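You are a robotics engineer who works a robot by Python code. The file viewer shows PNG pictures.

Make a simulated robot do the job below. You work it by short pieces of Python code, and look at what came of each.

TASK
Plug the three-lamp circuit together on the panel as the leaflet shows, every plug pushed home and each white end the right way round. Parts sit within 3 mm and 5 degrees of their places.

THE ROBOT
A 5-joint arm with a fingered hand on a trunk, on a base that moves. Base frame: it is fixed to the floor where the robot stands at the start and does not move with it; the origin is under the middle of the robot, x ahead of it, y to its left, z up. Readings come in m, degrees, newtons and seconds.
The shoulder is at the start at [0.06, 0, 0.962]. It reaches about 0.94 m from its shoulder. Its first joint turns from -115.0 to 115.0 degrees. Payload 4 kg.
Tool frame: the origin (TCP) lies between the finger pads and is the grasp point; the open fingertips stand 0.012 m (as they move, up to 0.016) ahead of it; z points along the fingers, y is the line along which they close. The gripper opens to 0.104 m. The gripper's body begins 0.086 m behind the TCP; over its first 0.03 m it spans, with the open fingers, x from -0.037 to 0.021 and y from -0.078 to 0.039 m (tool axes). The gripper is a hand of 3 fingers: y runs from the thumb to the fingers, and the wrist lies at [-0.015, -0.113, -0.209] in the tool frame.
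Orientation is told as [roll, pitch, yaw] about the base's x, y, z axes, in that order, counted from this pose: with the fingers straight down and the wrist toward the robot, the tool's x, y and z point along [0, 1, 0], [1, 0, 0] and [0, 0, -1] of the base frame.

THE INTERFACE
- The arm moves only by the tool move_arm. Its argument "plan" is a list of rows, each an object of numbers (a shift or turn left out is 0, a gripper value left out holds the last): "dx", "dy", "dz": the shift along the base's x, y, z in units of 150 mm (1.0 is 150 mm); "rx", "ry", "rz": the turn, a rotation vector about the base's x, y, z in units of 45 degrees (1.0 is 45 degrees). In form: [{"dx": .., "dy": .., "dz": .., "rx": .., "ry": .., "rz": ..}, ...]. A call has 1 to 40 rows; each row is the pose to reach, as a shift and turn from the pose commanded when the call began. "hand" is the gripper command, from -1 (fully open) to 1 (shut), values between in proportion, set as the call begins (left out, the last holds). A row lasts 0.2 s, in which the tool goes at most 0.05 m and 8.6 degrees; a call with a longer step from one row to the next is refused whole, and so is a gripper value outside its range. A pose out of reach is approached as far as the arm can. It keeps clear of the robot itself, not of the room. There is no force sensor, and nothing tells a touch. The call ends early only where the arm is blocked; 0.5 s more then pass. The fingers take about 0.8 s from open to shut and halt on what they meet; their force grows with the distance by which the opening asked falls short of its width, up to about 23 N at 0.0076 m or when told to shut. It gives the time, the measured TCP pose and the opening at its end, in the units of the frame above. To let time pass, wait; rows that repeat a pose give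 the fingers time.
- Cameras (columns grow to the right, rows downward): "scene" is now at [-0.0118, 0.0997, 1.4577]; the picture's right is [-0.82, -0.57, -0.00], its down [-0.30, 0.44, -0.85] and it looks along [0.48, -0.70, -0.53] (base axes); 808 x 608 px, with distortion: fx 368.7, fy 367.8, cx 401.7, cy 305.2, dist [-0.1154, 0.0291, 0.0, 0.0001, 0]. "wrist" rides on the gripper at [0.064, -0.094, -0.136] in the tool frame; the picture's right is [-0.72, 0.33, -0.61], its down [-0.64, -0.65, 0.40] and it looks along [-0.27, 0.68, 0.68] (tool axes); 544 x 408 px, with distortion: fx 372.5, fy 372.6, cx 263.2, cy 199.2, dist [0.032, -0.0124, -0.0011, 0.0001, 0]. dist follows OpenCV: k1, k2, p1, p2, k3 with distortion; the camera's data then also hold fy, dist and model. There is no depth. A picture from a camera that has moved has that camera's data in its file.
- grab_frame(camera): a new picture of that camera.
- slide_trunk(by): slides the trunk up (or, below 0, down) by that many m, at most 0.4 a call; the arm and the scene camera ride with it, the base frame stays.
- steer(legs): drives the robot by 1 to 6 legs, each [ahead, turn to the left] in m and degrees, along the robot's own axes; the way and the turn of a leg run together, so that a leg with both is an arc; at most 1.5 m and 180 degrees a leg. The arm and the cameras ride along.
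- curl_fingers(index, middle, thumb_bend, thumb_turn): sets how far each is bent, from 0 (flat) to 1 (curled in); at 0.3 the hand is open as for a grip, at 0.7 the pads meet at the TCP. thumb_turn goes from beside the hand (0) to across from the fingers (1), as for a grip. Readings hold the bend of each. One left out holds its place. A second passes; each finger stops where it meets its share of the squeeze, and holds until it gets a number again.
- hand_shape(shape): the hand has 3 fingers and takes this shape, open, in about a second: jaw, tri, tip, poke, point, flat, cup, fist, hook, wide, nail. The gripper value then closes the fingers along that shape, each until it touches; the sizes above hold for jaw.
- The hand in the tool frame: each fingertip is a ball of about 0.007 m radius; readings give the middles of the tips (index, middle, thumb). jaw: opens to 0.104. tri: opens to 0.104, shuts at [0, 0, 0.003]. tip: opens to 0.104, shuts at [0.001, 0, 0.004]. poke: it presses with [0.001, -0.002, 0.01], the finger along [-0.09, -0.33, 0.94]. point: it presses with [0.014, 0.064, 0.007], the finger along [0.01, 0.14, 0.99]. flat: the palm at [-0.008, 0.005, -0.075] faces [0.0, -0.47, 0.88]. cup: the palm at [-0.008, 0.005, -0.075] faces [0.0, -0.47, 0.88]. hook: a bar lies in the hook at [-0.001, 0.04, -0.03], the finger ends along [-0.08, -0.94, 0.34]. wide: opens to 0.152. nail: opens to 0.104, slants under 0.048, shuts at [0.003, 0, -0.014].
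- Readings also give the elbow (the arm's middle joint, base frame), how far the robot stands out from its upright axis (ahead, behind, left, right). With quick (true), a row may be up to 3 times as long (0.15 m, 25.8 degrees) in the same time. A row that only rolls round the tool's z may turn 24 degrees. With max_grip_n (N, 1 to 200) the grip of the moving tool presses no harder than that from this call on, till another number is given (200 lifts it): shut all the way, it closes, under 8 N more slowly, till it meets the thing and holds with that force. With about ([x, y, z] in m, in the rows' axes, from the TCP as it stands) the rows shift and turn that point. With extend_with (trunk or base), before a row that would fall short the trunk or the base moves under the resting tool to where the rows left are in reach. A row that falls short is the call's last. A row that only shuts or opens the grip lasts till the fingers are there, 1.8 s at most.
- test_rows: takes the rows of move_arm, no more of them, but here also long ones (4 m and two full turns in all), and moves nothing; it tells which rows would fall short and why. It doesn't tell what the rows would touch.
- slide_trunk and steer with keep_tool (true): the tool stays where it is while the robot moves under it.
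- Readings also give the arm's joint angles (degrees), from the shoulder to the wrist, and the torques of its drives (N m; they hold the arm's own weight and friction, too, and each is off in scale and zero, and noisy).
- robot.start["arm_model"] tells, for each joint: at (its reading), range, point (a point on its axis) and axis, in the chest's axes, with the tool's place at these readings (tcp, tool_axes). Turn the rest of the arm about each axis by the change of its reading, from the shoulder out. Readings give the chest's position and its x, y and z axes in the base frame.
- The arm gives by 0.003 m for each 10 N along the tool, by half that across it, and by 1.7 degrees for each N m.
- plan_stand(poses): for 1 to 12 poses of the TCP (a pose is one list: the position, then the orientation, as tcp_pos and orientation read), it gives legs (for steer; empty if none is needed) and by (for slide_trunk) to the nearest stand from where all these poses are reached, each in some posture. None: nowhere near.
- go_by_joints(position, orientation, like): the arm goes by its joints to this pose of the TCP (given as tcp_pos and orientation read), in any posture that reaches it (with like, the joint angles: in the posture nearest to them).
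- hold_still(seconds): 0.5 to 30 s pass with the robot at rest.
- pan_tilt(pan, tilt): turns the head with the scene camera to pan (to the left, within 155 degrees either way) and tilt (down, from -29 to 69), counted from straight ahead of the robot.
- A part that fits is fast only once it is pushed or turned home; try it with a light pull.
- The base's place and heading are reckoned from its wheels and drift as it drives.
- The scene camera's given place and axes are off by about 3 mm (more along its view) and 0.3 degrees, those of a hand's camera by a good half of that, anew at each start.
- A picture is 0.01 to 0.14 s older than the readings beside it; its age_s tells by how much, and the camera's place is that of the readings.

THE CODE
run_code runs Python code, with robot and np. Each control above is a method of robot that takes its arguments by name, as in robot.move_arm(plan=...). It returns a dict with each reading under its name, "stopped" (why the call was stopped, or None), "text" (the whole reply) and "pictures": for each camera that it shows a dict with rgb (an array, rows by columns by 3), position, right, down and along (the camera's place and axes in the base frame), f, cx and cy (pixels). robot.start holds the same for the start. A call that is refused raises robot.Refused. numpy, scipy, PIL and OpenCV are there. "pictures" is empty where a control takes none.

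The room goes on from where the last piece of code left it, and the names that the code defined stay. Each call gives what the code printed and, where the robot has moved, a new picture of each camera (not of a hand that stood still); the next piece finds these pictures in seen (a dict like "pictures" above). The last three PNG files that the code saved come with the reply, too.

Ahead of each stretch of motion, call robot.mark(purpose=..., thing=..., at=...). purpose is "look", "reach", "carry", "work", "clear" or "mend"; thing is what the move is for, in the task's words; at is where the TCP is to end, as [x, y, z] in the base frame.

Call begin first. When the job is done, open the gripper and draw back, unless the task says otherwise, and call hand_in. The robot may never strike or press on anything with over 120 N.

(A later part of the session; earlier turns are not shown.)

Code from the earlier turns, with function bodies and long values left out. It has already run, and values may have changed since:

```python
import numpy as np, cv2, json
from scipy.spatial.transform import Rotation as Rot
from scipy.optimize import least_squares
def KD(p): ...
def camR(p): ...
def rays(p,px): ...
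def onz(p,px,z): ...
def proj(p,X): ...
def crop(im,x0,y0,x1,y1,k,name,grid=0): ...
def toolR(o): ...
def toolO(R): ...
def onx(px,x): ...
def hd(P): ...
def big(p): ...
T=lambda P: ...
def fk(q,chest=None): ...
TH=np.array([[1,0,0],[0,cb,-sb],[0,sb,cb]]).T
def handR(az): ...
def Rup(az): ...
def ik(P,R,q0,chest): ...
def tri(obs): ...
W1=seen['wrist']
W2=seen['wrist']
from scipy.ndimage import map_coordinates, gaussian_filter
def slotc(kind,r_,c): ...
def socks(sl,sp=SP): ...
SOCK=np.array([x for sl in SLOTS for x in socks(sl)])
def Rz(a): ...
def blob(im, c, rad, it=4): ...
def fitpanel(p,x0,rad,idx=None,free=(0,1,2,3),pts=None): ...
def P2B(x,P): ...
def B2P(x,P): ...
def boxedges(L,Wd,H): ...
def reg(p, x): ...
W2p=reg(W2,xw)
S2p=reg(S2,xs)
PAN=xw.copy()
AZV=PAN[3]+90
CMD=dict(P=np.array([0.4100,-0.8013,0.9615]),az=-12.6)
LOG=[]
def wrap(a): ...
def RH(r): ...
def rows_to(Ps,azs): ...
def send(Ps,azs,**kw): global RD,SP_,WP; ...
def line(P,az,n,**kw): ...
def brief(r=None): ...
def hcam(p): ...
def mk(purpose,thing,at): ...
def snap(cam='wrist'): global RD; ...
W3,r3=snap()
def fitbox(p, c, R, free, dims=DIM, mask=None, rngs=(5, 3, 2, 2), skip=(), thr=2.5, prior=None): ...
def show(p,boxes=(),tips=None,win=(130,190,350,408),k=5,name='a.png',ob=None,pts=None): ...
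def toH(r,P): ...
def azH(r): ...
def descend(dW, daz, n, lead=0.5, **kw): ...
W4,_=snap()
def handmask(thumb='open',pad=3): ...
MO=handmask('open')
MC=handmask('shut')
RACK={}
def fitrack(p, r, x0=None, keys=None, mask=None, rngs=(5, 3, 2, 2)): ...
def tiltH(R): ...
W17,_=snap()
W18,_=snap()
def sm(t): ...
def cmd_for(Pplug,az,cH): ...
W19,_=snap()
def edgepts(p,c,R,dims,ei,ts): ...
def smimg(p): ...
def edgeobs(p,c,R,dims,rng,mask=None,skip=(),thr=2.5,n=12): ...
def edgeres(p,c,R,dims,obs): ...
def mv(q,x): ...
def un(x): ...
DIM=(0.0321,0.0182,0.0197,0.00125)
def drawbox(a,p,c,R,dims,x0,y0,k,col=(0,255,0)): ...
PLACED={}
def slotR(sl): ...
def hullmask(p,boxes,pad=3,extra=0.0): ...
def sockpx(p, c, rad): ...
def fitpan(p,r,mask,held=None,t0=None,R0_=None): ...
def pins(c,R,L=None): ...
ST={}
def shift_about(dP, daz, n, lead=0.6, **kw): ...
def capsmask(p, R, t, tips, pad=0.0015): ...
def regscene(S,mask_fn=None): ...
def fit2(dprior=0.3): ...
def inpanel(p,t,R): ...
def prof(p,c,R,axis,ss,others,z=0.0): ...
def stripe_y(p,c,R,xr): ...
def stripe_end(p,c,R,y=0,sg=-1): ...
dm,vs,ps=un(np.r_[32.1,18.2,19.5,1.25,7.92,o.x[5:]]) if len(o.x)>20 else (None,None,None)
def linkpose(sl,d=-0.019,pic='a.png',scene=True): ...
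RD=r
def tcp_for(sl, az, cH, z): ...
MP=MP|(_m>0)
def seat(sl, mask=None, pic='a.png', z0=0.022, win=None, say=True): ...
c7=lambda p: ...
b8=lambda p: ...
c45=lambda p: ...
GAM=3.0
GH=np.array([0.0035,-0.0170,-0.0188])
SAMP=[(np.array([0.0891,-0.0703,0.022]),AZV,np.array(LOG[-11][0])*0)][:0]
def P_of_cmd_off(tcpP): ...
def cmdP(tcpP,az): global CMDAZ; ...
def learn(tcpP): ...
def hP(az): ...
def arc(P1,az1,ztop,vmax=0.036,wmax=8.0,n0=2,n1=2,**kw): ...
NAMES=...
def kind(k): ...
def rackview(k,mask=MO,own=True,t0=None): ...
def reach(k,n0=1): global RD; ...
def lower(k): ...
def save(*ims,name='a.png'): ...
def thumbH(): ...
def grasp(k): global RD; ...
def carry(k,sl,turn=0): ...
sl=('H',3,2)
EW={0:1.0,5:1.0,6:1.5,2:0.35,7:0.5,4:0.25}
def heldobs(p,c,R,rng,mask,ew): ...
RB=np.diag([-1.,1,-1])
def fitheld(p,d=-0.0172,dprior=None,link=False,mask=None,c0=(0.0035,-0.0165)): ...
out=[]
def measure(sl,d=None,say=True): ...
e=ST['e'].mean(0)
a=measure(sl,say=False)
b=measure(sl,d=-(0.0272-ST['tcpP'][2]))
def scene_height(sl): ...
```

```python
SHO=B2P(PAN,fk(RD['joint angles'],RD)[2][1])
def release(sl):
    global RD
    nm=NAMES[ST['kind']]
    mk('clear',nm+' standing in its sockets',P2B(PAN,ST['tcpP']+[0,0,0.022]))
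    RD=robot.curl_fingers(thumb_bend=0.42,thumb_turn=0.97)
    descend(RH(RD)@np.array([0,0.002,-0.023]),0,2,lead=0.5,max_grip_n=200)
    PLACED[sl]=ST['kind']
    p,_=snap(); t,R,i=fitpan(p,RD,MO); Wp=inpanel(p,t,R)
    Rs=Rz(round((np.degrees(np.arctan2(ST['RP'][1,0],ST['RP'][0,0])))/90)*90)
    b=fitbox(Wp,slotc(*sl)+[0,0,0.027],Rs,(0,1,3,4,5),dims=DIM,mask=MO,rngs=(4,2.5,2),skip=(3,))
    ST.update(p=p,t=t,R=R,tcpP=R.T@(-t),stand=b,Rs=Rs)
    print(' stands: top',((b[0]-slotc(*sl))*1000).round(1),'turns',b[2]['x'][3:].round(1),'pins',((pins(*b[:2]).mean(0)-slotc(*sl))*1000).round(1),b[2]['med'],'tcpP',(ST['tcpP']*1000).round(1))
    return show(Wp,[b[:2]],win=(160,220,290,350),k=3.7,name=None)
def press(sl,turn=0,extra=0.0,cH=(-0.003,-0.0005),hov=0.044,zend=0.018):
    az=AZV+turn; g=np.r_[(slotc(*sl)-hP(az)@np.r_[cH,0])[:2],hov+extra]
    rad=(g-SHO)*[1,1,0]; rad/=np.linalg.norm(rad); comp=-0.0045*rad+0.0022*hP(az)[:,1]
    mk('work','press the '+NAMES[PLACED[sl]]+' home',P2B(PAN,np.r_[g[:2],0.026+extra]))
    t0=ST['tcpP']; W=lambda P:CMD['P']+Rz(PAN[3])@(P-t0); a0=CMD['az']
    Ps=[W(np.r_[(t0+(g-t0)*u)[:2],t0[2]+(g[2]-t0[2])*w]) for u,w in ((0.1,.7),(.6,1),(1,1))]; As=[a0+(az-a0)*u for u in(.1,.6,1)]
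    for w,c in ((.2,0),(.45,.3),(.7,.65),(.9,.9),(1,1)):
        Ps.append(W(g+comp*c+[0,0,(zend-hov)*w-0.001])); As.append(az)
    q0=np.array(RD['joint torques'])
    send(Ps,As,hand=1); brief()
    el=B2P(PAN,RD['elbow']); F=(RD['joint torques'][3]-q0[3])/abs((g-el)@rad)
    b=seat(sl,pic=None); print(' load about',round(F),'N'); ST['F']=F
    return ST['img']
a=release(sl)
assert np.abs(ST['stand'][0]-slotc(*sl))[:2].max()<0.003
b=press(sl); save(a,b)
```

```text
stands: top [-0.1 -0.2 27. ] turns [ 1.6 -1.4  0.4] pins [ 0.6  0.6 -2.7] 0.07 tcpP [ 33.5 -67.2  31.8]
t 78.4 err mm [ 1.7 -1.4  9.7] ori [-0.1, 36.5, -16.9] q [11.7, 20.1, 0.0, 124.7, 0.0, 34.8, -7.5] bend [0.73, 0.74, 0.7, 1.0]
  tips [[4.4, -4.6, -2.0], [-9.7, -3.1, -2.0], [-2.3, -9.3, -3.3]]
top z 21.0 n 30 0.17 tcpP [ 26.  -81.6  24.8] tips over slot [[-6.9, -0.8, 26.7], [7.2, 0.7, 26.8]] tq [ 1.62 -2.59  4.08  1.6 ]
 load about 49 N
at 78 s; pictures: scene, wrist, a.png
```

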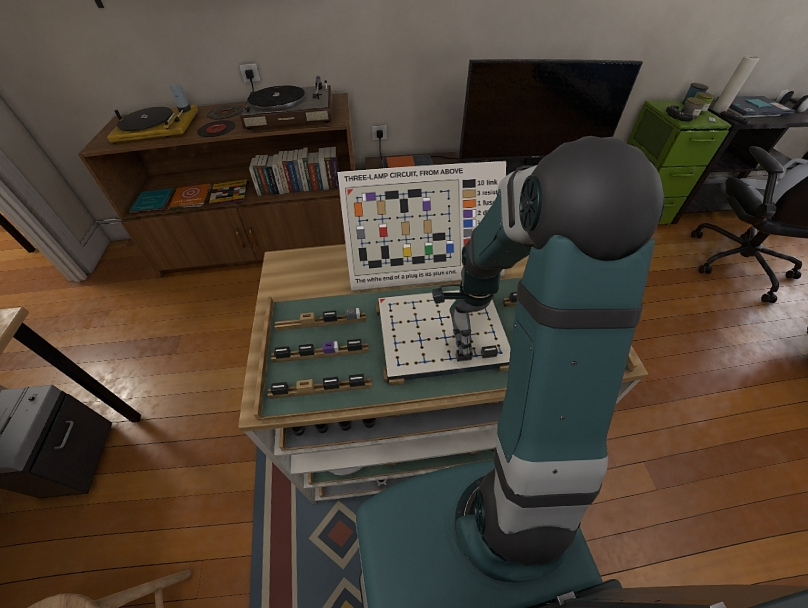

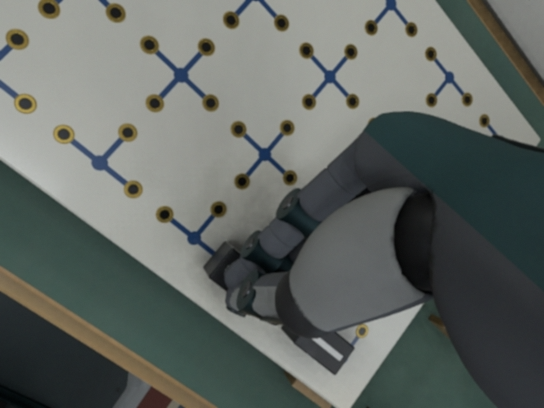

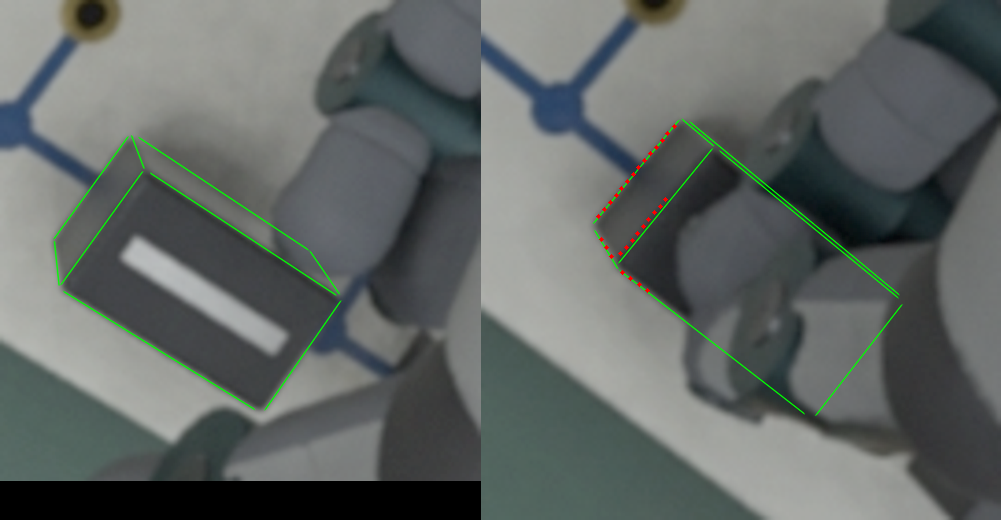

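```python
def press(sl,turn=0,extra=0.0,cH=(-0.003,-0.0005),hov=0.044,zend=0.018):
    az=AZV+turn; g=np.r_[(slotc(*sl)-hP(az)@np.r_[cH,0])[:2],hov+extra]
    rad=(g-SHO)*[1,1,0]; rad/=np.linalg.norm(rad); comp=-0.0034*rad+0.0022*hP(az)[:,1]
    mk('work','press the '+NAMES[PLACED[sl]]+' home',P2B(PAN,np.r_[g[:2],0.026+extra]))
    t0=ST['tcpP']; W=lambda P:CMD['P']+Rz(PAN[3])@(P-t0); a0=CMD['az']
    Ps=[W(np.r_[(t0+(g-t0)*u)[:2],t0[2]+(g[2]-t0[2])*w]) for u,w in ((0.1,.7),(.6,1),(1,1))]; As=[a0+(az-a0)*u for u in(.1,.6,1)]
    for w,c in ((.2,0),(.45,.3),(.7,.65),(.9,.9),(1,1)):
        Ps.append(W(g+comp*c+[0,0,(zend-hov)*w-0.001])); As.append(az)
    send(Ps,As,hand=1); brief()
    b=seat(sl,pic=None); ST['F']=load(); print(' load (radial, up) about',ST['F'].round(0),'N')
    return ST['img']
def _lev(r):
    q=r['joint angles']; P,R_,pts=fk(q,r); rad=(pts[3]-pts[1])*[1,1,0]; rad/=np.linalg.norm(rad)
    co=lambda X:np.array([(X-pts[1])@rad,(X-pts[1])[2]]); return co(pts[2]),co(pts[3]),co(P)
def load(r=None):
    r=r or RD; E,Wr,P=_lev(r); tq=np.array(r['joint torques'])[[1,3,5]]
    free=np.array([GR[0]@[E[0],Wr[0]-E[0],1],GR[1]@[Wr[0]-E[0],1],0.15])
    A=np.array([[-(P-J)[1],(P-J)[0]] for J in(np.zeros(2),E,Wr)])
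    return np.linalg.lstsq(A*[[1],[1],[2]],(tq-free)*[1,1,2],rcond=None)[0]
_fr=[LOG[i][2] for i in range(len(LOG)) if abs(LOG[i][2]['tcp_pos'][2]-LOG[i][0][2])<0.0035 and abs(LOG[i][2]['joint torques'][5]-.1)<.25 and LOG[i][2]['tcp_pos'][2]<LOG[i-1][2]['tcp_pos'][2] and i not in(9,10,11,12,13,14,15,16)]
_L=[_lev(r) for r in _fr]
GR=[np.linalg.lstsq(np.r_[[[E[0],W_[0]-E[0],1] for E,W_,P in _L],[[0,0,1.]]],np.r_[[r['joint torques'][1] for r in _fr],0],rcond=None)[0],np.linalg.lstsq(np.r_[[[W_[0]-E[0],1] for E,W_,P in _L],[[0,1.]]],np.r_[[r['joint torques'][3] for r in _fr],0],rcond=None)[0]]
print(len(_fr),GR,load())
def fetch(k,sl,turn=0):
    a=reach(k,n0=2)
    assert np.abs(ST['rk'][2]['x'][:2]).max()<0.003 and abs(ST['rk'][0][2]-0.021)<0.004, 'rack fit'
    b=lower(k); save(a,b)
    assert np.abs(ST['due']-GH).max()<0.0016, 'grasp place'
    c=grasp(k); save(a,b,c); ST['d']=ST['due'][2]+0.0020
    assert -34.5<thumbH()[1]<-30, 'thumb'
    carry(k,sl,turn)
    d=measure(sl); learn(ST['tcpP']); save(a,c,d)
def grasp(k):
    global RD
    RD=robot.curl_fingers(thumb_bend=0.56,thumb_turn=0.97); brief()
    for _ in range(3):
        if thumbH()[1]>-34.3: break
        RD=robot.hold_still(seconds=0.5); brief()
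    p,_=snap(); hb=fitheld(p,d=ST['due'][2],link=kind(k)=='link')
    print(' in rack: held',(hb[0]*1000).round(1),'lean',tiltH(hb[1]),list(hb[2]['per'].values()))
    ST['hb']=hb; ST['gp']=p
    return show(hcam(p),[hb[:2]],win=(165,245,285,365),k=4,name=None)
def carry(k,sl,turn=0):
    az=AZV+turn-3.9; cH=np.array([0.0039,-0.0176,ST['d']])
    g=slotc(*sl)+[0,0,DIM[2]+0.010+0.0045]-hP(az)@cH
    mk('carry',NAMES[kind(k)]+' to its place on the panel',P2B(PAN,g-[0,0,0.008]))
    arc(cmdP(g,az),az,cmdP(np.r_[g[:2],0.052],az)[2]); brief()
    del RACK[k]; ST['kind']=kind(k)
sl=('H',3,1); fetch(('R',0,0),sl)
```

```text
5 [array([-70.3971,   1.4909,   0.2605]), array([-20.9788,  -0.0212])] [ 9.8192 17.1844]
t 82.6 err mm [-4.1  1.5  1.9] ori [0.0, 36.8, -20.1] q [27.3, 48.9, 0.0, 72.5, 0.0, 58.6, -19.8] bend [0.73, 0.77, 0.45, 0.97]
  tips [[5.1, 0.1, -0.0], [-10.1, 1.5, -10.8], [3.9, -37.7, -23.8]]
rack fit [ 0.9 -0.7  0.1 -0.5] 127 0.16 2 | plug [  3.5 -18.5  21. ] own shift [0. 0.] lean [0.2 0.  3.3] 99 0.16
t 84.1 err mm [-2.6  1.2  0.1] ori [0.0, 36.8, -20.1] q [27.3, 52.1, 0.0, 73.7, 0.0, 54.2, -19.9] bend [0.76, 0.77, 0.42, 0.97]
  tips [[4.9, -1.7, -7.8], [-10.1, 1.5, -10.8], [3.6, -41.2, -26.1]]
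rack fit [-0.9 -0.1  8.1  0.5] 84 0.15 | due [  1.2 -17.9 -12.7] seen [  1.3 -18.  -12.7] lean [-3.3 -0.2  4.2] tq [  0.57 -20.77  -6.36   0.2 ]
Traceback (most recent call last):
  File "code59", line 50, in <module>
    sl=('H',3,1); fetch(('R',0,0),sl)
                  ~~~~~^^^^^^^^^^^^^^
  File "code59", line 29, in fetch
    assert np.abs(ST['due']-GH).max()<0.0016, 'grasp place'
           ^^^^^^^^^^^^^^^^^^^^^^^^^^^^^^^^^
AssertionError: grasp place
at 84 s; pictures: scene, wrist, a.png
```

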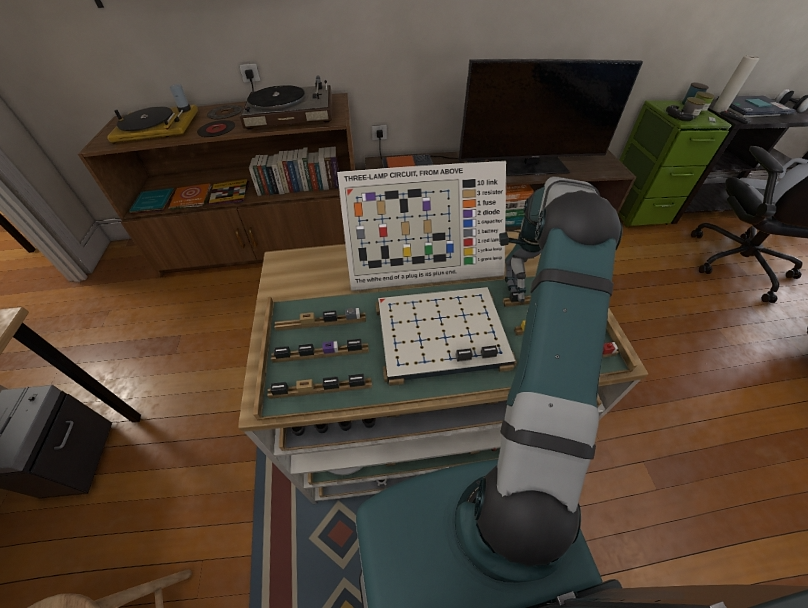

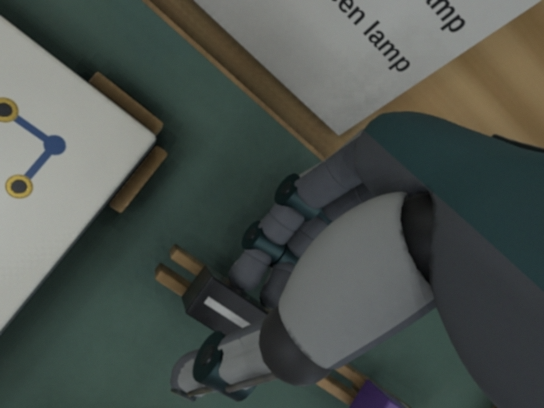

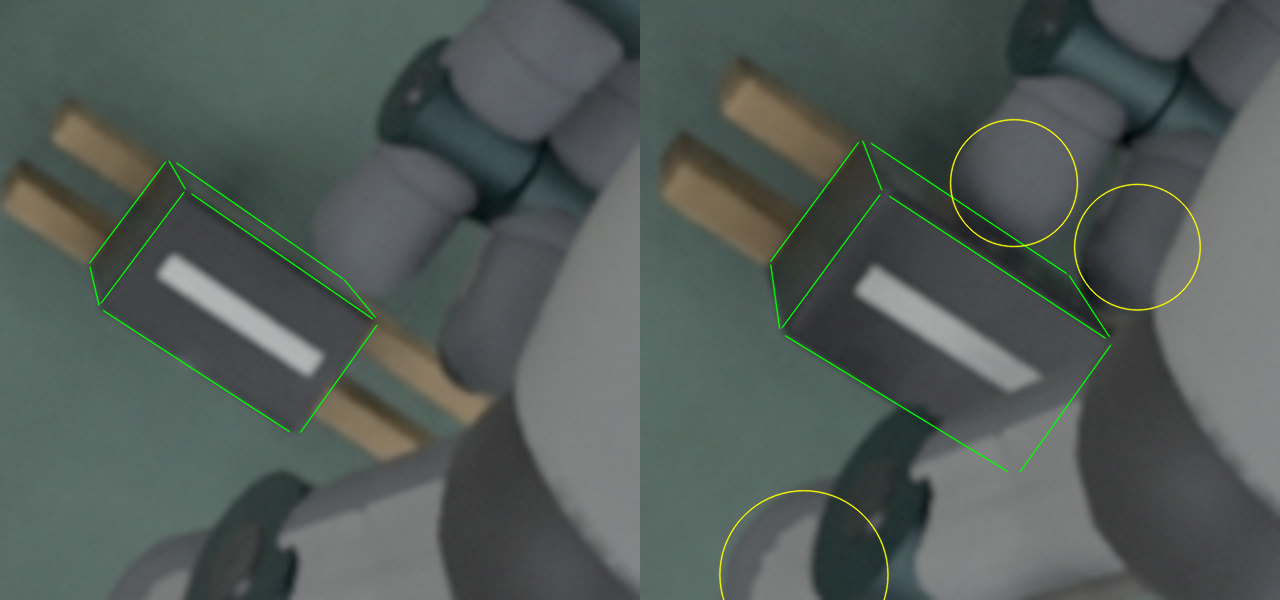

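```python
def fitrack(p,r,x0=None,keys=None,mask=None,rngs=(5,3,2,2),zpri=None):
    Hc=hcam(p); R0_=RH(r).T@Rz(PAN[3]); t0=toH(r,PAN[:3])
    piv=R0_.T@(-t0); x=np.zeros(4)
    def pose(x): R=R0_@Rz(x[3]); return t0+R0_@piv-R@piv+x[:3]*1e-3,R
    zp=0.3 if zpri is None else (piv[2]-zpri)*-1000      # prior on the height, mm
    x[2]=zp
    keys=[k for k in (keys or RACK) if k in RACK]
    t,R=pose(x); keys=[k for k in keys if (R@RACK[k]+t-Hc['position'])@Hc['along']>.1 and np.all(abs(proj(Hc,R@RACK[k]+t)[0]-[272,204])<[285,215]) and np.linalg.norm((R@RACK[k]+t)[:2])<.25]
    for rng in rngs:
        t,R=pose(x); ob={k:edgeobs(Hc,R@RACK[k]+t,R,DIM,rng,mask,thr=2.5) for k in keys}; ob={k:v for k,v in ob.items() if v}
        X=SOCK@R.T+t; dep=(X-Hc['position'])@Hc['along']; pr=proj(Hc,X); sk=[];U=[]
        m=mask|hullmask(Hc,[(R@(slotc(*s_)+[0,0,.02])+t,R@slotR(s_)) for s_ in PLACED],pad=10,extra=.01)
        for j,c in enumerate(pr):
            if dep[j]>.1 and np.linalg.norm(X[j,:2])<.22 and 10<c[0]<534 and 10<c[1]<398 and not m[int(c[1]),int(c[0])]:
                o=sockpx(Hc,c,0.0044*Hc['f']/dep[j])
                if o is not None and np.linalg.norm(o-c)<8: sk.append(j);U.append(o)
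        def f(x):
            t,R=pose(x); e=[edgeres(Hc,R@RACK[k]+t,R,DIM,v) for k,v in ob.items()]
            if sk: e.append(np.tile((proj(Hc,SOCK[sk]@R.T+t)-U).ravel(),6))
            return np.concatenate(e+[x[[0,1]]*0.05,np.tile([(x[2]-zp)*.22,x[3]*.5],40)])
        o=least_squares(f,x,loss='soft_l1',f_scale=max(.4,rng/4)); x=o.x
    return (*pose(x),dict(x=x,n=len(o.fun)-82,med=np.median(abs(o.fun[:-82])),keys=list(ob),ob=sum(ob.values(),[]),ns=len(sk)))
k=('R',0,0)
RD=robot.hold_still(seconds=0.8); brief()
zp=SAMP[-1][0][2]-0.0398
p,_=snap(); t,R,i=fitrack(p,RD,mask=MO,zpri=zp); print(zp,i['x'],i['ns'],R.T@(-t),(R@RACK[k]+t)*1000)
t,R,i=fitrack(p,RD,mask=MO); print(i['x'],i['ns'],R.T@(-t),(R@RACK[k]+t)*1000)
```

```text
t 84.9 err mm [-2.6  1.2 -0.2] ori [0.0, 36.8, -20.1] q [27.3, 52.1, 0.0, 73.7, 0.0, 54.1, -19.9] bend [0.77, 0.77, 0.42, 0.97]
  tips [[5.4, -2.6, -10.2], [-10.1, 1.5, -10.8], [3.6, -41.2, -26.1]]
-0.010750945801884775 [ 0.4924 -0.1814  2.5566  0.1374] 0 [ 0.2088  0.088  -0.0104] [  2.6971 -18.0202 -18.5065]
[0.9505 0.1328 0.896  0.1359] 0 [ 0.2093  0.0877 -0.0121] [  3.1557 -17.706  -20.167 ]
at 85 s; pictures: scene, wrist
```

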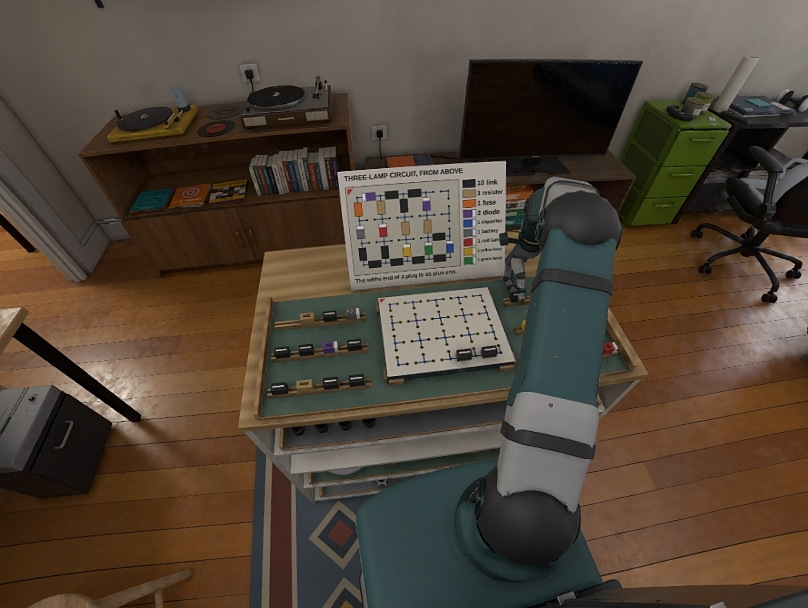

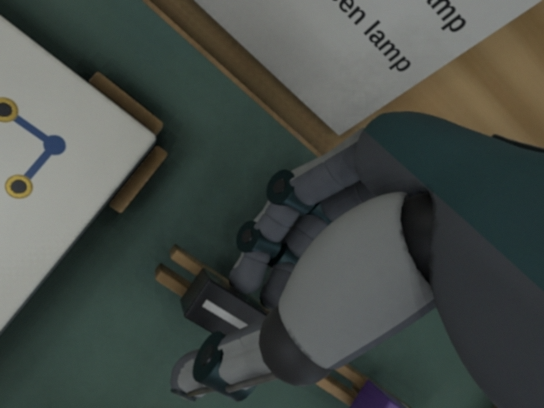

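```python
ST['due']=np.array([0.0029,-0.0179,-0.0192])
c=grasp(k); ST['d']=ST['due'][2]+0.0020
assert -34.5<thumbH()[1]<-30, 'thumb'
carry(k,sl); d=measure(sl); learn(ST['tcpP']); save(c,d); print(scene_height(sl))
```

```text
t 85.9 err mm [-2.7  1.1  0.4] ori [0.0, 36.8, -20.1] q [27.3, 52.1, 0.0, 73.6, 0.0, 54.2, -19.9] bend [0.77, 0.77, 0.54, 0.98]
  tips [[4.9, -1.9, -11.7], [-10.1, 1.5, -10.8], [2.5, -33.3, -19.3]]
 in rack: held [  3.3 -17.3 -19.2] lean [-0.6 -0.1  5.3] [0.1, -0.0, -0.1, -0.3, -0.3]
t 89.4 err mm [-1.7  0.8  0.6] ori [0.0, 37.0, -20.9] q [4.8, 22.7, 0.0, 122.5, 0.0, 34.7, 3.5] bend [0.77, 0.77, 0.55, 0.98]
  tips [[4.9, -0.4, -11.6], [-10.1, 1.5, -10.8], [4.2, -32.3, -19.6]]
 held [  4.3 -15.5 -17.2] lean [5.1 0.4 4.5] [0.2, 0.0, -0.1, -0.1, 0.8] | panel 26 0.14
 top [ 0.   3.1 32.7] pins [0.1 0.4 3.1] yaw 0.5 tcpP [-23.1 -67.3  15.5] tq [  0.07 -13.27  -5.14   0.14]
(np.float64(-0.65), np.float64(32.0))
at 89 s; pictures: scene, wrist, a.png
```

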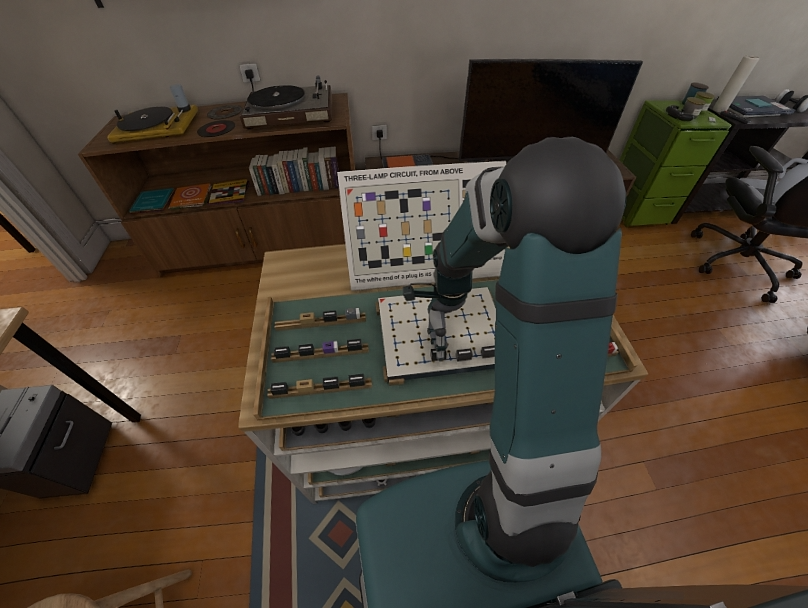

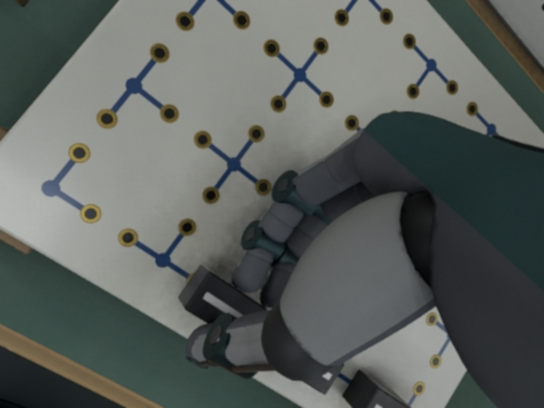

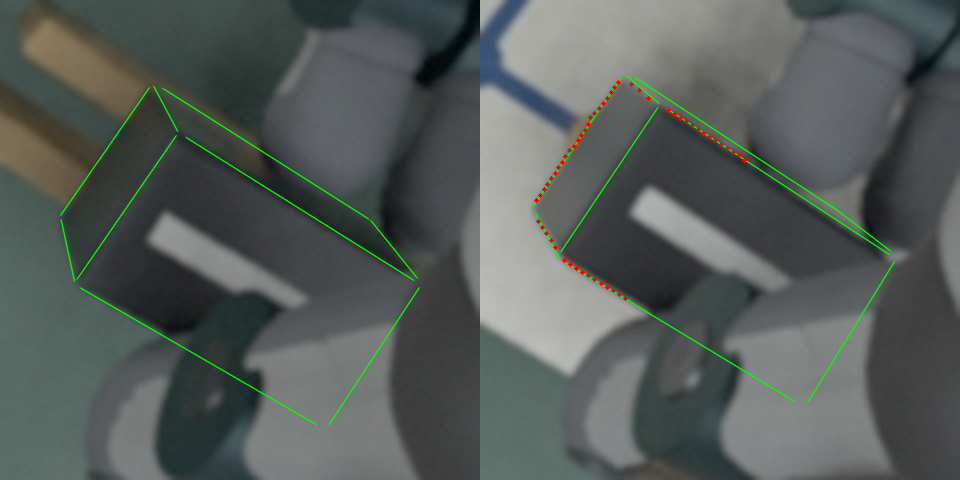

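```python
def pinerr(): return ST['e'].mean(0)-hP(CMD['az'])[:,1]*0.00035
def insert(sl):
    e=pinerr(); nm=NAMES[ST['kind']]
    if np.hypot(*e[:2])>0.0025 or abs(ST['yaw'])>3 or e[2]<0.0012:
        shift_about([-e[0],-e[1],0.0025-e[2]],-ST['yaw'],2,lead=1); measure(sl); e=pinerr()
    lean=(ST['top']-ST['e'].mean(0))*[1,1,0]; daz=-ST['yaw']
    v=handR(CMD['az'])@ST['hb'][0]; base=CMD['P']+v-Rz(daz)@v; M=Rz(PAN[3]); lat=-e*[1,1,0]
    mk('work',nm+' into its sockets',P2B(PAN,ST['tcpP']+lat+[0,0,-0.0042-e[2]]))
    Ps=[base+M@(lat-lean*s_+[0,0,z-e[2]]) for z,s_ in (((e[2]+0.001)/2+0.0005,0),(0.0005,0),(-0.0022,0),(-0.0042,0.55))]
    send(Ps,[CMD['az']+daz]*4)
    im=measure(sl,d=-(0.0270-ST['tcpP'][2]+(0.0042+e[2])*0-0)+0 if False else None,say=False)
    im=measure(sl,d=-(0.0270-ST['tcpP'][2])); print(' load',load().round(0))
    return im
def finish(sl,turn=0,**kw):
    a=insert(sl); save(a)
    assert np.hypot(*pinerr()[:2])<0.0009 and np.hypot(*ST['top'][:2])<0.0028, 'pins'
    b=release(sl); save(a,b)
    assert np.abs(ST['stand'][0]-slotc(*sl))[:2].max()<0.003, 'stand'
    c=press(sl,turn,**kw); save(a,b,c)
finish(sl)
```

```text
held [  3.8 -16.5 -18.4] lean [-0.9 -0.7  4.7] [0.1, -0.0, -0.0, 0.3, -0.2] | panel 20 0.13
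 top [ 0.1 -0.1 27. ] pins [-0.2  0.3 -2.7] yaw 0.2 tcpP [-23.3 -69.5   8.6] tq [  0.59 -11.26  -3.96   0.09]
 load [1. 1.]
 stands: top [-0.4 -1.2 27. ] turns [ 2.9 -1.4  0.6] pins [ 0.3  0.4 -2.7] 0.09 tcpP [-23.1 -67.8  31.9]
t 94.8 err mm [1.7 0.6 9.8] ori [0.0, 36.6, -17.0] q [3.2, 19.8, 0.0, 125.2, 0.0, 34.5, 1.2] bend [0.73, 0.74, 0.7, 1.0]
  tips [[5.9, -4.4, -1.7], [-11.4, -4.0, -2.9], [-2.2, -8.8, -2.9]]
top z 21.5 n 29 0.33 tcpP [-31.5 -81.3  24.6] tips over slot [[-8.9, -0.1, 26.2], [8.4, 0.2, 27.4]] tq [ 0.78 -1.07  3.8   1.24]
 load (radial, up) about [ 8. 21.] N
at 95 s; pictures: scene, wrist, a.png
```

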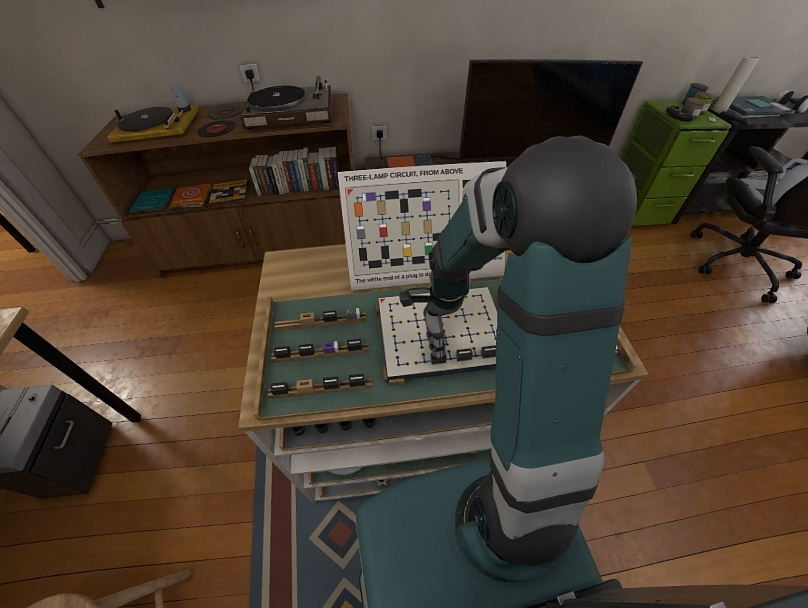

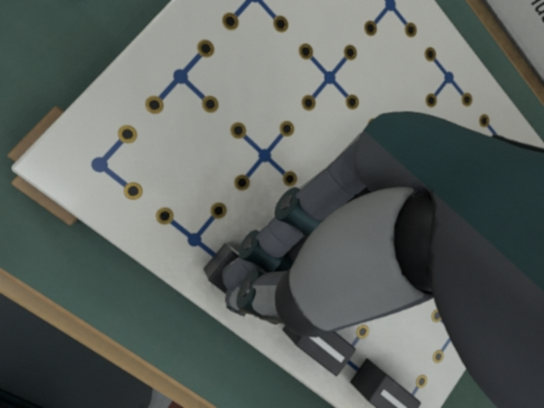

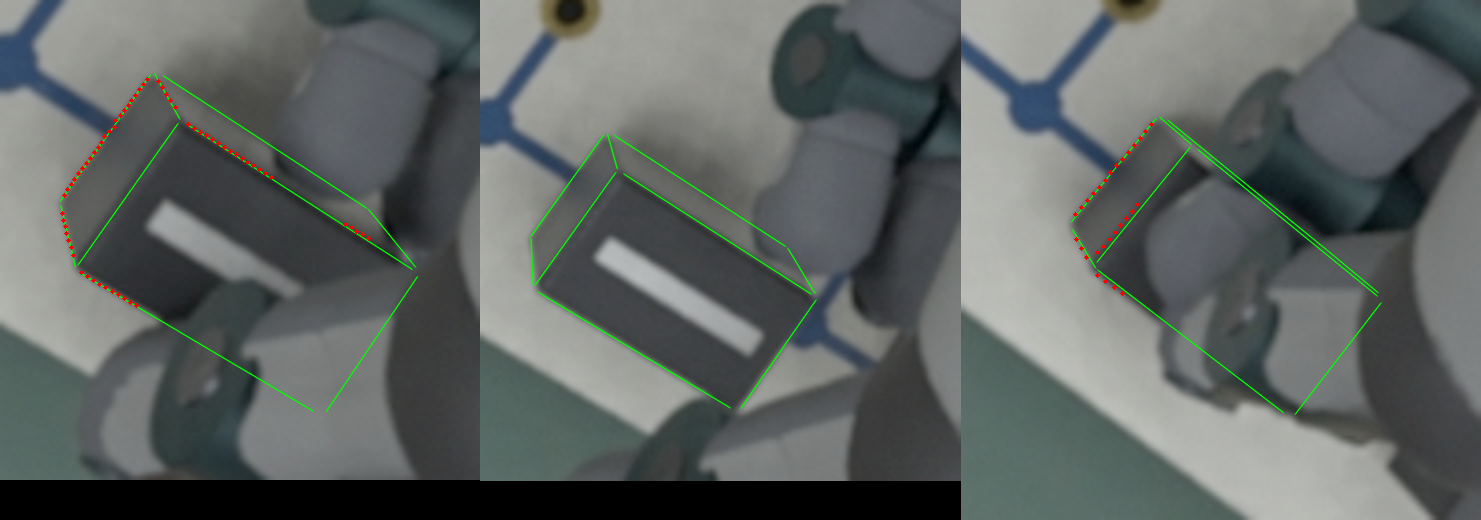

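```python
VIEWS=[]; HOME={('H',3,3),('H',3,2)}
def addview(Wp,mask,extra=None):
    m=mask if extra is None else mask|extra
    VIEWS.append((Wp,m,frozenset(HOME)))
def checkplug(sl,nmax=8,scene=None):
    c0=slotc(*sl)+[0,0,0.0197]; R0_=slotR(sl); x=np.zeros(6); pose=lambda x:(c0+x[:3]*1e-3,R0_@Rot.from_rotvec(np.radians(x[3:])).as_matrix())
    vs=[]
    for Wp,m,h in VIEWS[::-1]:
        if sl not in h or (c0-Wp['position'])@Wp['along']<.1 or np.linalg.norm((c0-Wp['position'])[:2])>.2: continue
        q=proj(Wp,c0)[0]
        if not(-15<q[0]<560 and -15<q[1]<420): continue
        dist=lambda s_:np.linalg.norm(slotc(*s_)-Wp['position'])
        vs.append((Wp,m|hullmask(Wp,[(slotc(*s_)+[0,0,.02],slotR(s_)) for s_ in PLACED if s_!=sl and dist(s_)<dist(sl)],pad=2,extra=.01)))
        if len(vs)>=nmax: break
    for rng in (3,2):
        ob=[[o for o in edgeobs(W_,*pose(x),DIM,rng,m,thr=5)] for W_,m in vs]
        if not any(ob): return None
        o=least_squares(lambda x:np.concatenate([edgeres(W_,*pose(x),DIM,b) for (W_,m),b in zip(vs,ob) if b]+[x[:2]*2,x[3:]*.5,x[2:3]*.05]),x,loss='soft_l1',f_scale=.3); x=o.x
    sd=np.sqrt(np.linalg.inv(o.jac.T@o.jac)[2,2])*1.0
    return dict(gap=round(x[2],1),sd=round(sd,2),xy=x[:2].round(1).tolist(),turn=x[3:].round(1).tolist(),views=sum(map(bool,ob)))
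def liftoff(sl):
    global RD
    HOME.add(sl)
    mk('clear',NAMES[PLACED[sl]]+' pressed home',P2B(PAN,ST['tcpP']+[0,0,0.026]))
    descend(np.array([0,0,0.034]),0,2,max_grip_n=200)
    RD=robot.curl_fingers(index=0.785,middle=0.775,thumb_bend=0.42,thumb_turn=0.97)
    p,_=snap(); t,R,i=fitpan(p,RD,MJ); Wp=inpanel(p,t,R); addview(Wp,MJ); ST['tcpP']=R.T@(-t); learn(ST['tcpP']+[0,0,0.0012])
    return Wp
MJ=MO|(cv2.dilate(MO.astype(np.uint8),np.ones((13,13),np.uint8))>0)
addview(ST['Wp'],MP)
Wp=liftoff(sl); brief()
for s_ in PLACED: print(s_,checkplug(s_))
save(show(Wp,[(slotc(*s_)+[0,0,.0197],slotR(s_)) for s_ in PLACED],win=(150,190,450,408),k=4,name=None))
print([load(LOG[i][2]).round(0) for i in range(len(LOG)) if LOG[i][2]['shape']=='jaw'])
```

```text
t 97.0 err mm [-3.   1.9  3. ] ori [0.1, 36.9, -17.1] q [3.2, 15.8, 0.0, 125.2, 0.0, 38.9, 1.3] bend [0.74, 0.77, 0.46, 0.97]
  tips [[5.1, -1.3, -3.2], [-9.6, 1.0, -11.6], [4.2, -38.9, -25.3]]
('H', 3, 3) {'gap': np.float64(-0.0), 'sd': np.float64(0.61), 'xy': [0.1, 0.1], 'turn': [-0.0, 0.8, -0.2], 'views': 2}
('H', 3, 2) None
('H', 3, 1) {'gap': np.float64(-2.9), 'sd': np.float64(4.64), 'xy': [0.9, -0.4], 'turn': [0.1, -1.3, 0.2], 'views': 1}
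[array([ 1., -6.]), array([3., 7.]), array([ 3., 13.]), array([ 5., 19.]), array([ 0., -3.]), array([10., 17.]), array([ 0., -2.]), array([ 8., 21.]), array([ 0., -7.])]
at 97 s; pictures: scene, wrist, a.png
```

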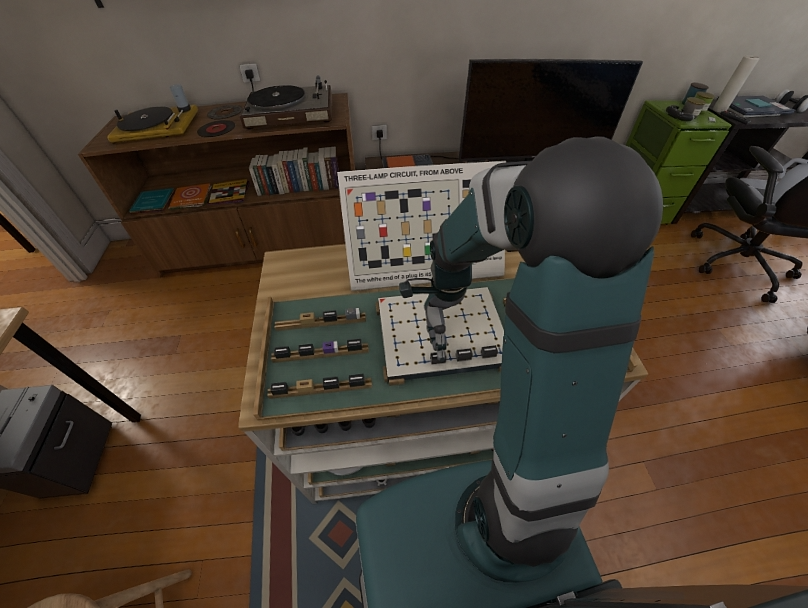

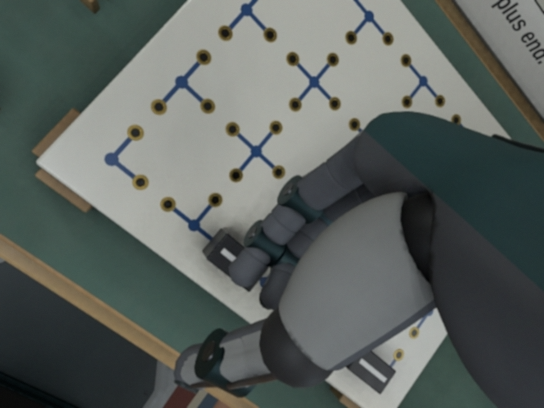

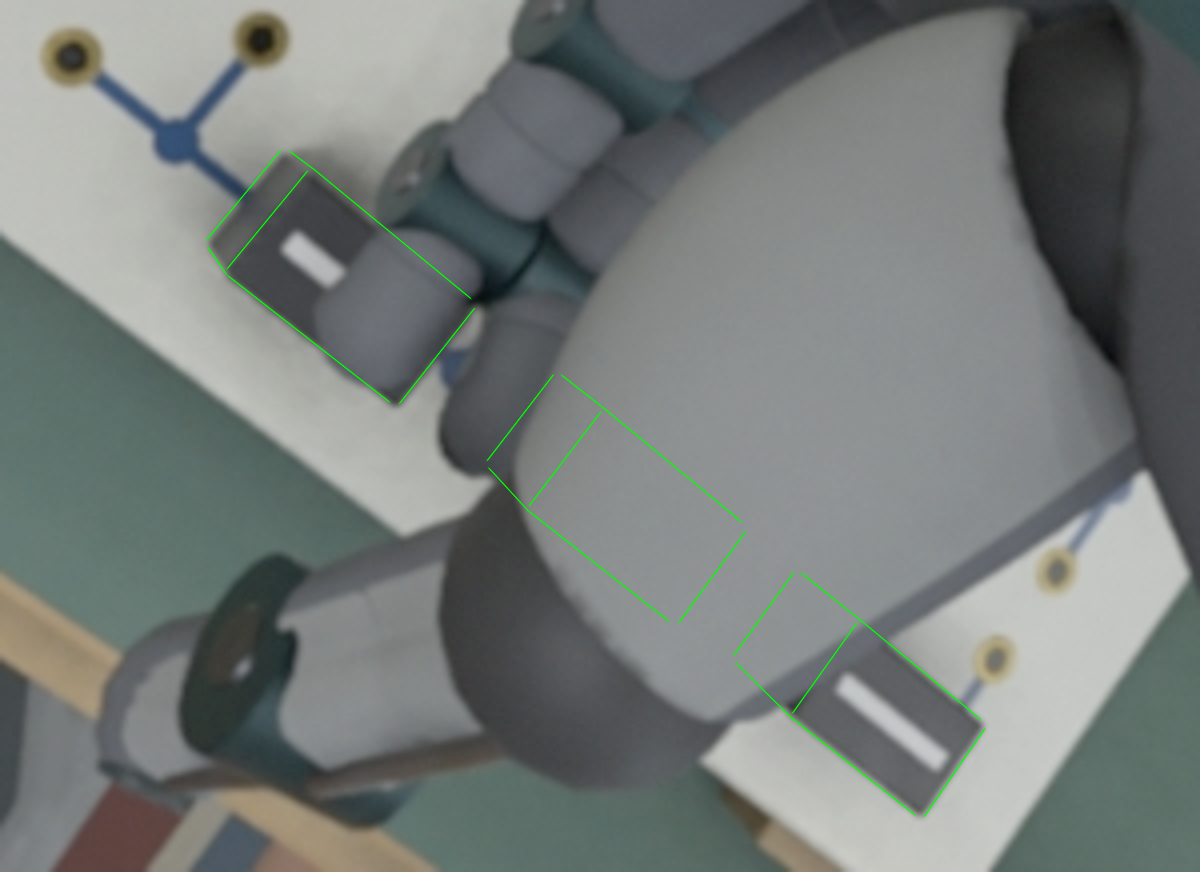

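```python
V3,V4=vs[0],vs[1]
save(crop(W2['rgb'],200,105,300,205,5,None,10),crop(W3['rgb'],210,30,310,130,5,None,10),crop(W4['rgb'],215,10,315,110,5,None,10),crop(W1['rgb'],470,0,544,80,6,None,10),name='b.png')
X,e=tri([(W2p,[229.8,128.0]),(V4,[265.3,54.6]),(V3,[254.2,73.0])]); print('bulb',(X-RACK[('R',1,0)])*1000,e)
X,e=tri([(W2p,[275.6,177.3]),(S2p,np.array([735,458])/12+[490-.46,280-.46])]); print('can top',(X-RACK[('R',1,1)])*1000,e)
def rackview(k,mask=MO,zpri=None):
    p,_=snap(); t,R,i=fitrack(p,RD,mask=mask,keys=list(RACK),zpri=zpri)
    c=R@RACK[k]+t
    b=fitbox(hcam(p),c,R,(0,1,5),dims=DIM,mask=mask,rngs=(3,2,2),skip=(3,))
    ST.update(p=p,t=t,R=R,tcpP=R.T@(-t),rk=b,rinfo=i); return p,t,R,i,b
def reach(k):
    az=AZV-GAM; g=RACK[k]-hP(az)@GH
    mk('reach',NAMES[kind(k)]+' in its rack',P2B(PAN,g))
    tg=cmdP(g+[0,0,0.036]+hP(az)@[0,0.002,0],az)
    arc(tg,az,cmdP(np.r_[g[:2],0.052],az)[2],n0=0,n1=1); brief()
    p,t,R,i,b=rackview(k); learn(ST['tcpP'])
    print(' rack fit',i['x'].round(1),i['n'],i['ns'],round(i['med'],2),'| plug',(b[0]*1000).round(1),'own shift',(b[2]['x'][:2]*1000).round(1),'lean',tiltH(b[1]),b[2]['n'],b[2]['med'])
    return show(hcam(p),[b[:2]],win=(150,230,280,350),k=4,name=None)
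def lower(k):
    b=ST['rk']; dH=b[0]-GH; dW=RH(RD)@dH; hW=RH(RD)[:,1]; z0=ST['tcpP'][2]; zr=RD['tcp_pos'][2]
    daz=float(np.clip(tiltH(b[1])[2]-GAM,-5,5)); daz=daz if abs(daz)>1 else 0.0
    v=RH(RD)@GH; dW=dW+v-Rz(daz)@v
    n=5; tt=np.arange(1,n+1)/n; gap=np.array([1,1,1,.6,0])*0.002
    send([CMD['P']+np.r_[dW[:2]*sm(a/.5),dW[2]*sm(a)]+hW*g for a,g in zip(tt,gap)],[CMD['az']+daz*sm(a/.5) for a in tt],max_grip_n=4); brief()
    own=ST['R'].T@(b[0]-ST['t']); Rown=ST['R'].T@b[1]
    p,t,R,i,b2=rackview(k,zpri=z0+0.75*(dW[2]+0.0003)+0.25*(RD['tcp_pos'][2]-zr)); c=R@own+t
    b3=fitheld(p,d=c[2],link=kind(k)=='link',mask=MO)
    print(' rack fit',i['x'].round(1),i['n'],i['ns'],round(i['med'],2),'| due',(c*1000).round(1),'seen',(b3[0]*1000).round(1),'lean',tiltH(b3[1]),'load',load().round(0))
    ST['due']=c; ST['seen']=b3
    return show(hcam(p),[b3[:2]],win=(165,245,285,365),k=4,name=None)
k=('R',1,1); sl=('V',2,4)
a=reach(k)
assert np.abs(ST['rk'][2]['x'][:2]).max()<0.003 and abs(ST['rk'][0][2]-0.017)<0.004
b=lower(k); save(a,b)
```

```text
bulb [-2.9071  2.1974 -1.0638] [array([-0.1, -0.2]), array([ 0.6, -0.2]), array([-0.4,  0.5])]
can top [-3.631   0.0697  8.4792] [array([-0. , -0.3]), array([0.1, 0. ])]
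t 99.8 err mm [-4.1  0.3  1.5] ori [0.1, 37.2, -19.9] q [36.3, 40.5, 0.0, 88.6, 0.0, 51.0, -29.0] bend [0.78, 0.77, 0.47, 0.97]
  tips [[5.4, -2.4, -13.9], [-9.6, 1.1, -10.7], [4.3, -39.1, -25.1]]
 rack fit [0.6 0.1 0.2 0.2] 255 0 0.17 | plug [  4.2 -17.8  16.9] own shift [-0.   0.4] lean [-0.2  0.1  6.3] 85 0.14
t 101.2 err mm [-4.2  2.4  1.3] ori [0.1, 37.1, -16.6] q [35.8, 43.8, 0.0, 89.6, 0.0, 46.7, -31.8] bend [0.78, 0.77, 0.43, 0.97]
  tips [[5.4, -2.4, -13.9], [-9.6, 1.1, -10.7], [4.5, -40.7, -27.6]]
 rack fit [ 0.9 -1.1  0.7 -0.1] 205 0 0.19 | due [  1.9 -17.4 -18.6] seen [  2.1 -17.7 -18.6] lean [-2.9  1.3  3.4] load [ 1. -2.]
at 101 s; pictures: scene, wrist, b.png, a.png
```

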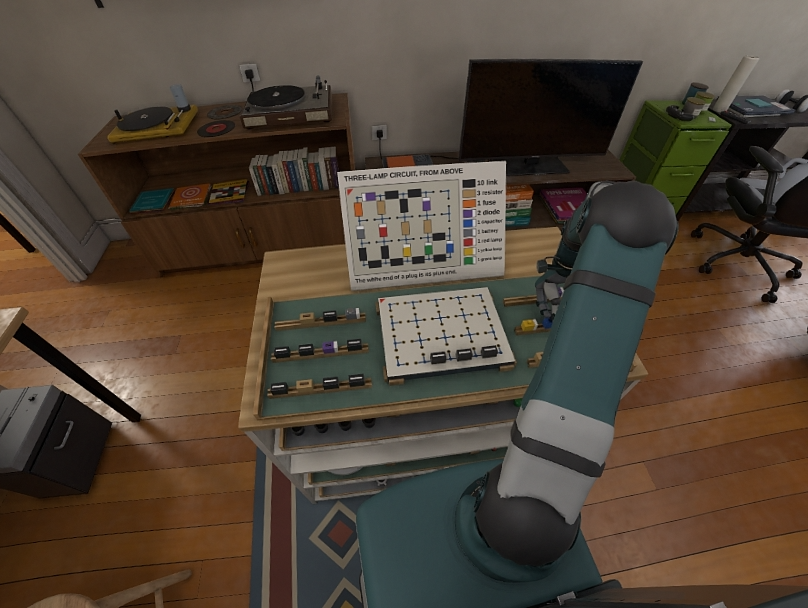

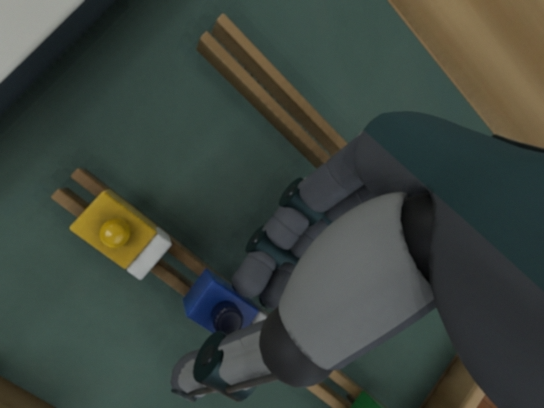

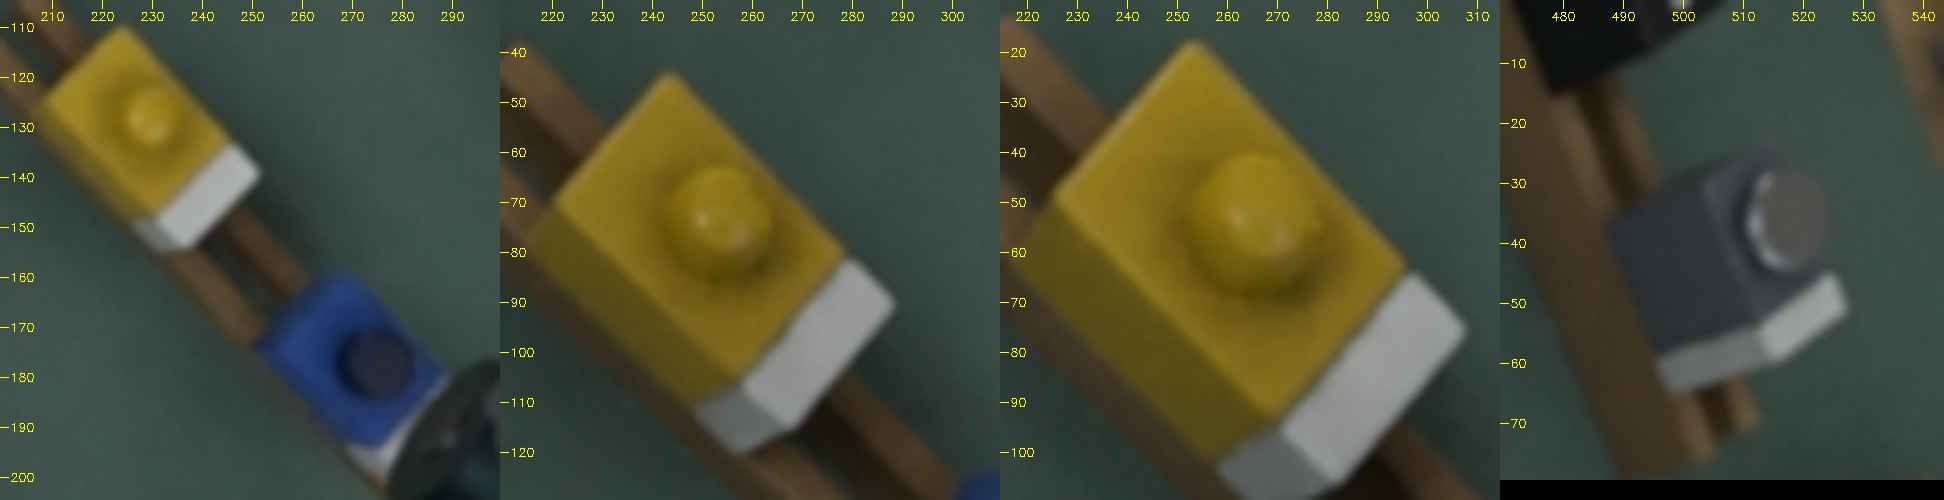

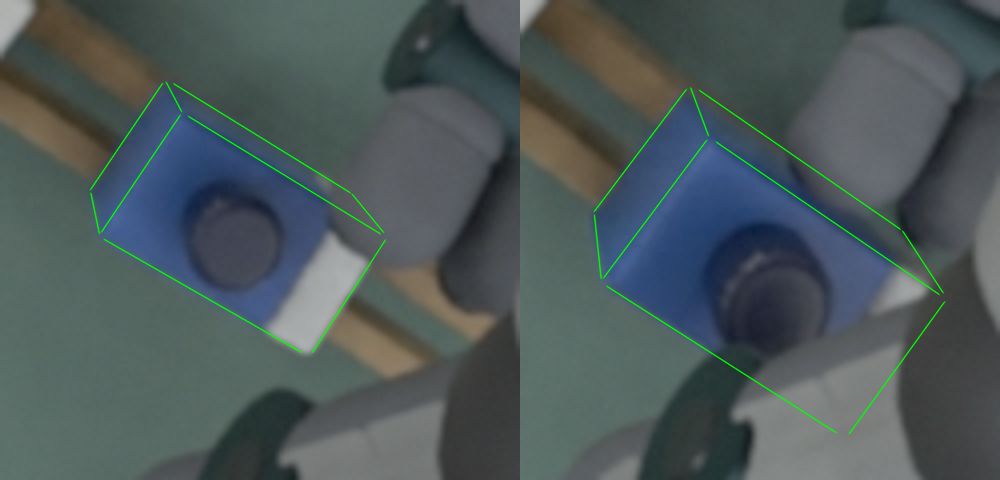

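```python
c=grasp(k); ST['d']=ST['due'][2]+0.0018; save(c,show(hcam(ST['gp']),[],win=(165,245,285,365),k=7,name=None))
```

```text
t 102.5 err mm [-3.2  1.3  3.2] ori [0.2, 37.1, -16.5] q [35.8, 43.7, 0.0, 89.6, 0.0, 46.9, -31.8] bend [0.78, 0.77, 0.52, 0.98]
  tips [[5.1, -1.2, -12.3], [-10.2, 2.3, -10.9], [3.1, -32.2, -20.3]]
 in rack: held [  2.5 -15.9 -18.6] lean [2.  2.  3.5] [0.1, -0.0, -0.0, -1.2, -0.4, 0.3]
at 102 s; pictures: scene, wrist, a.png
```

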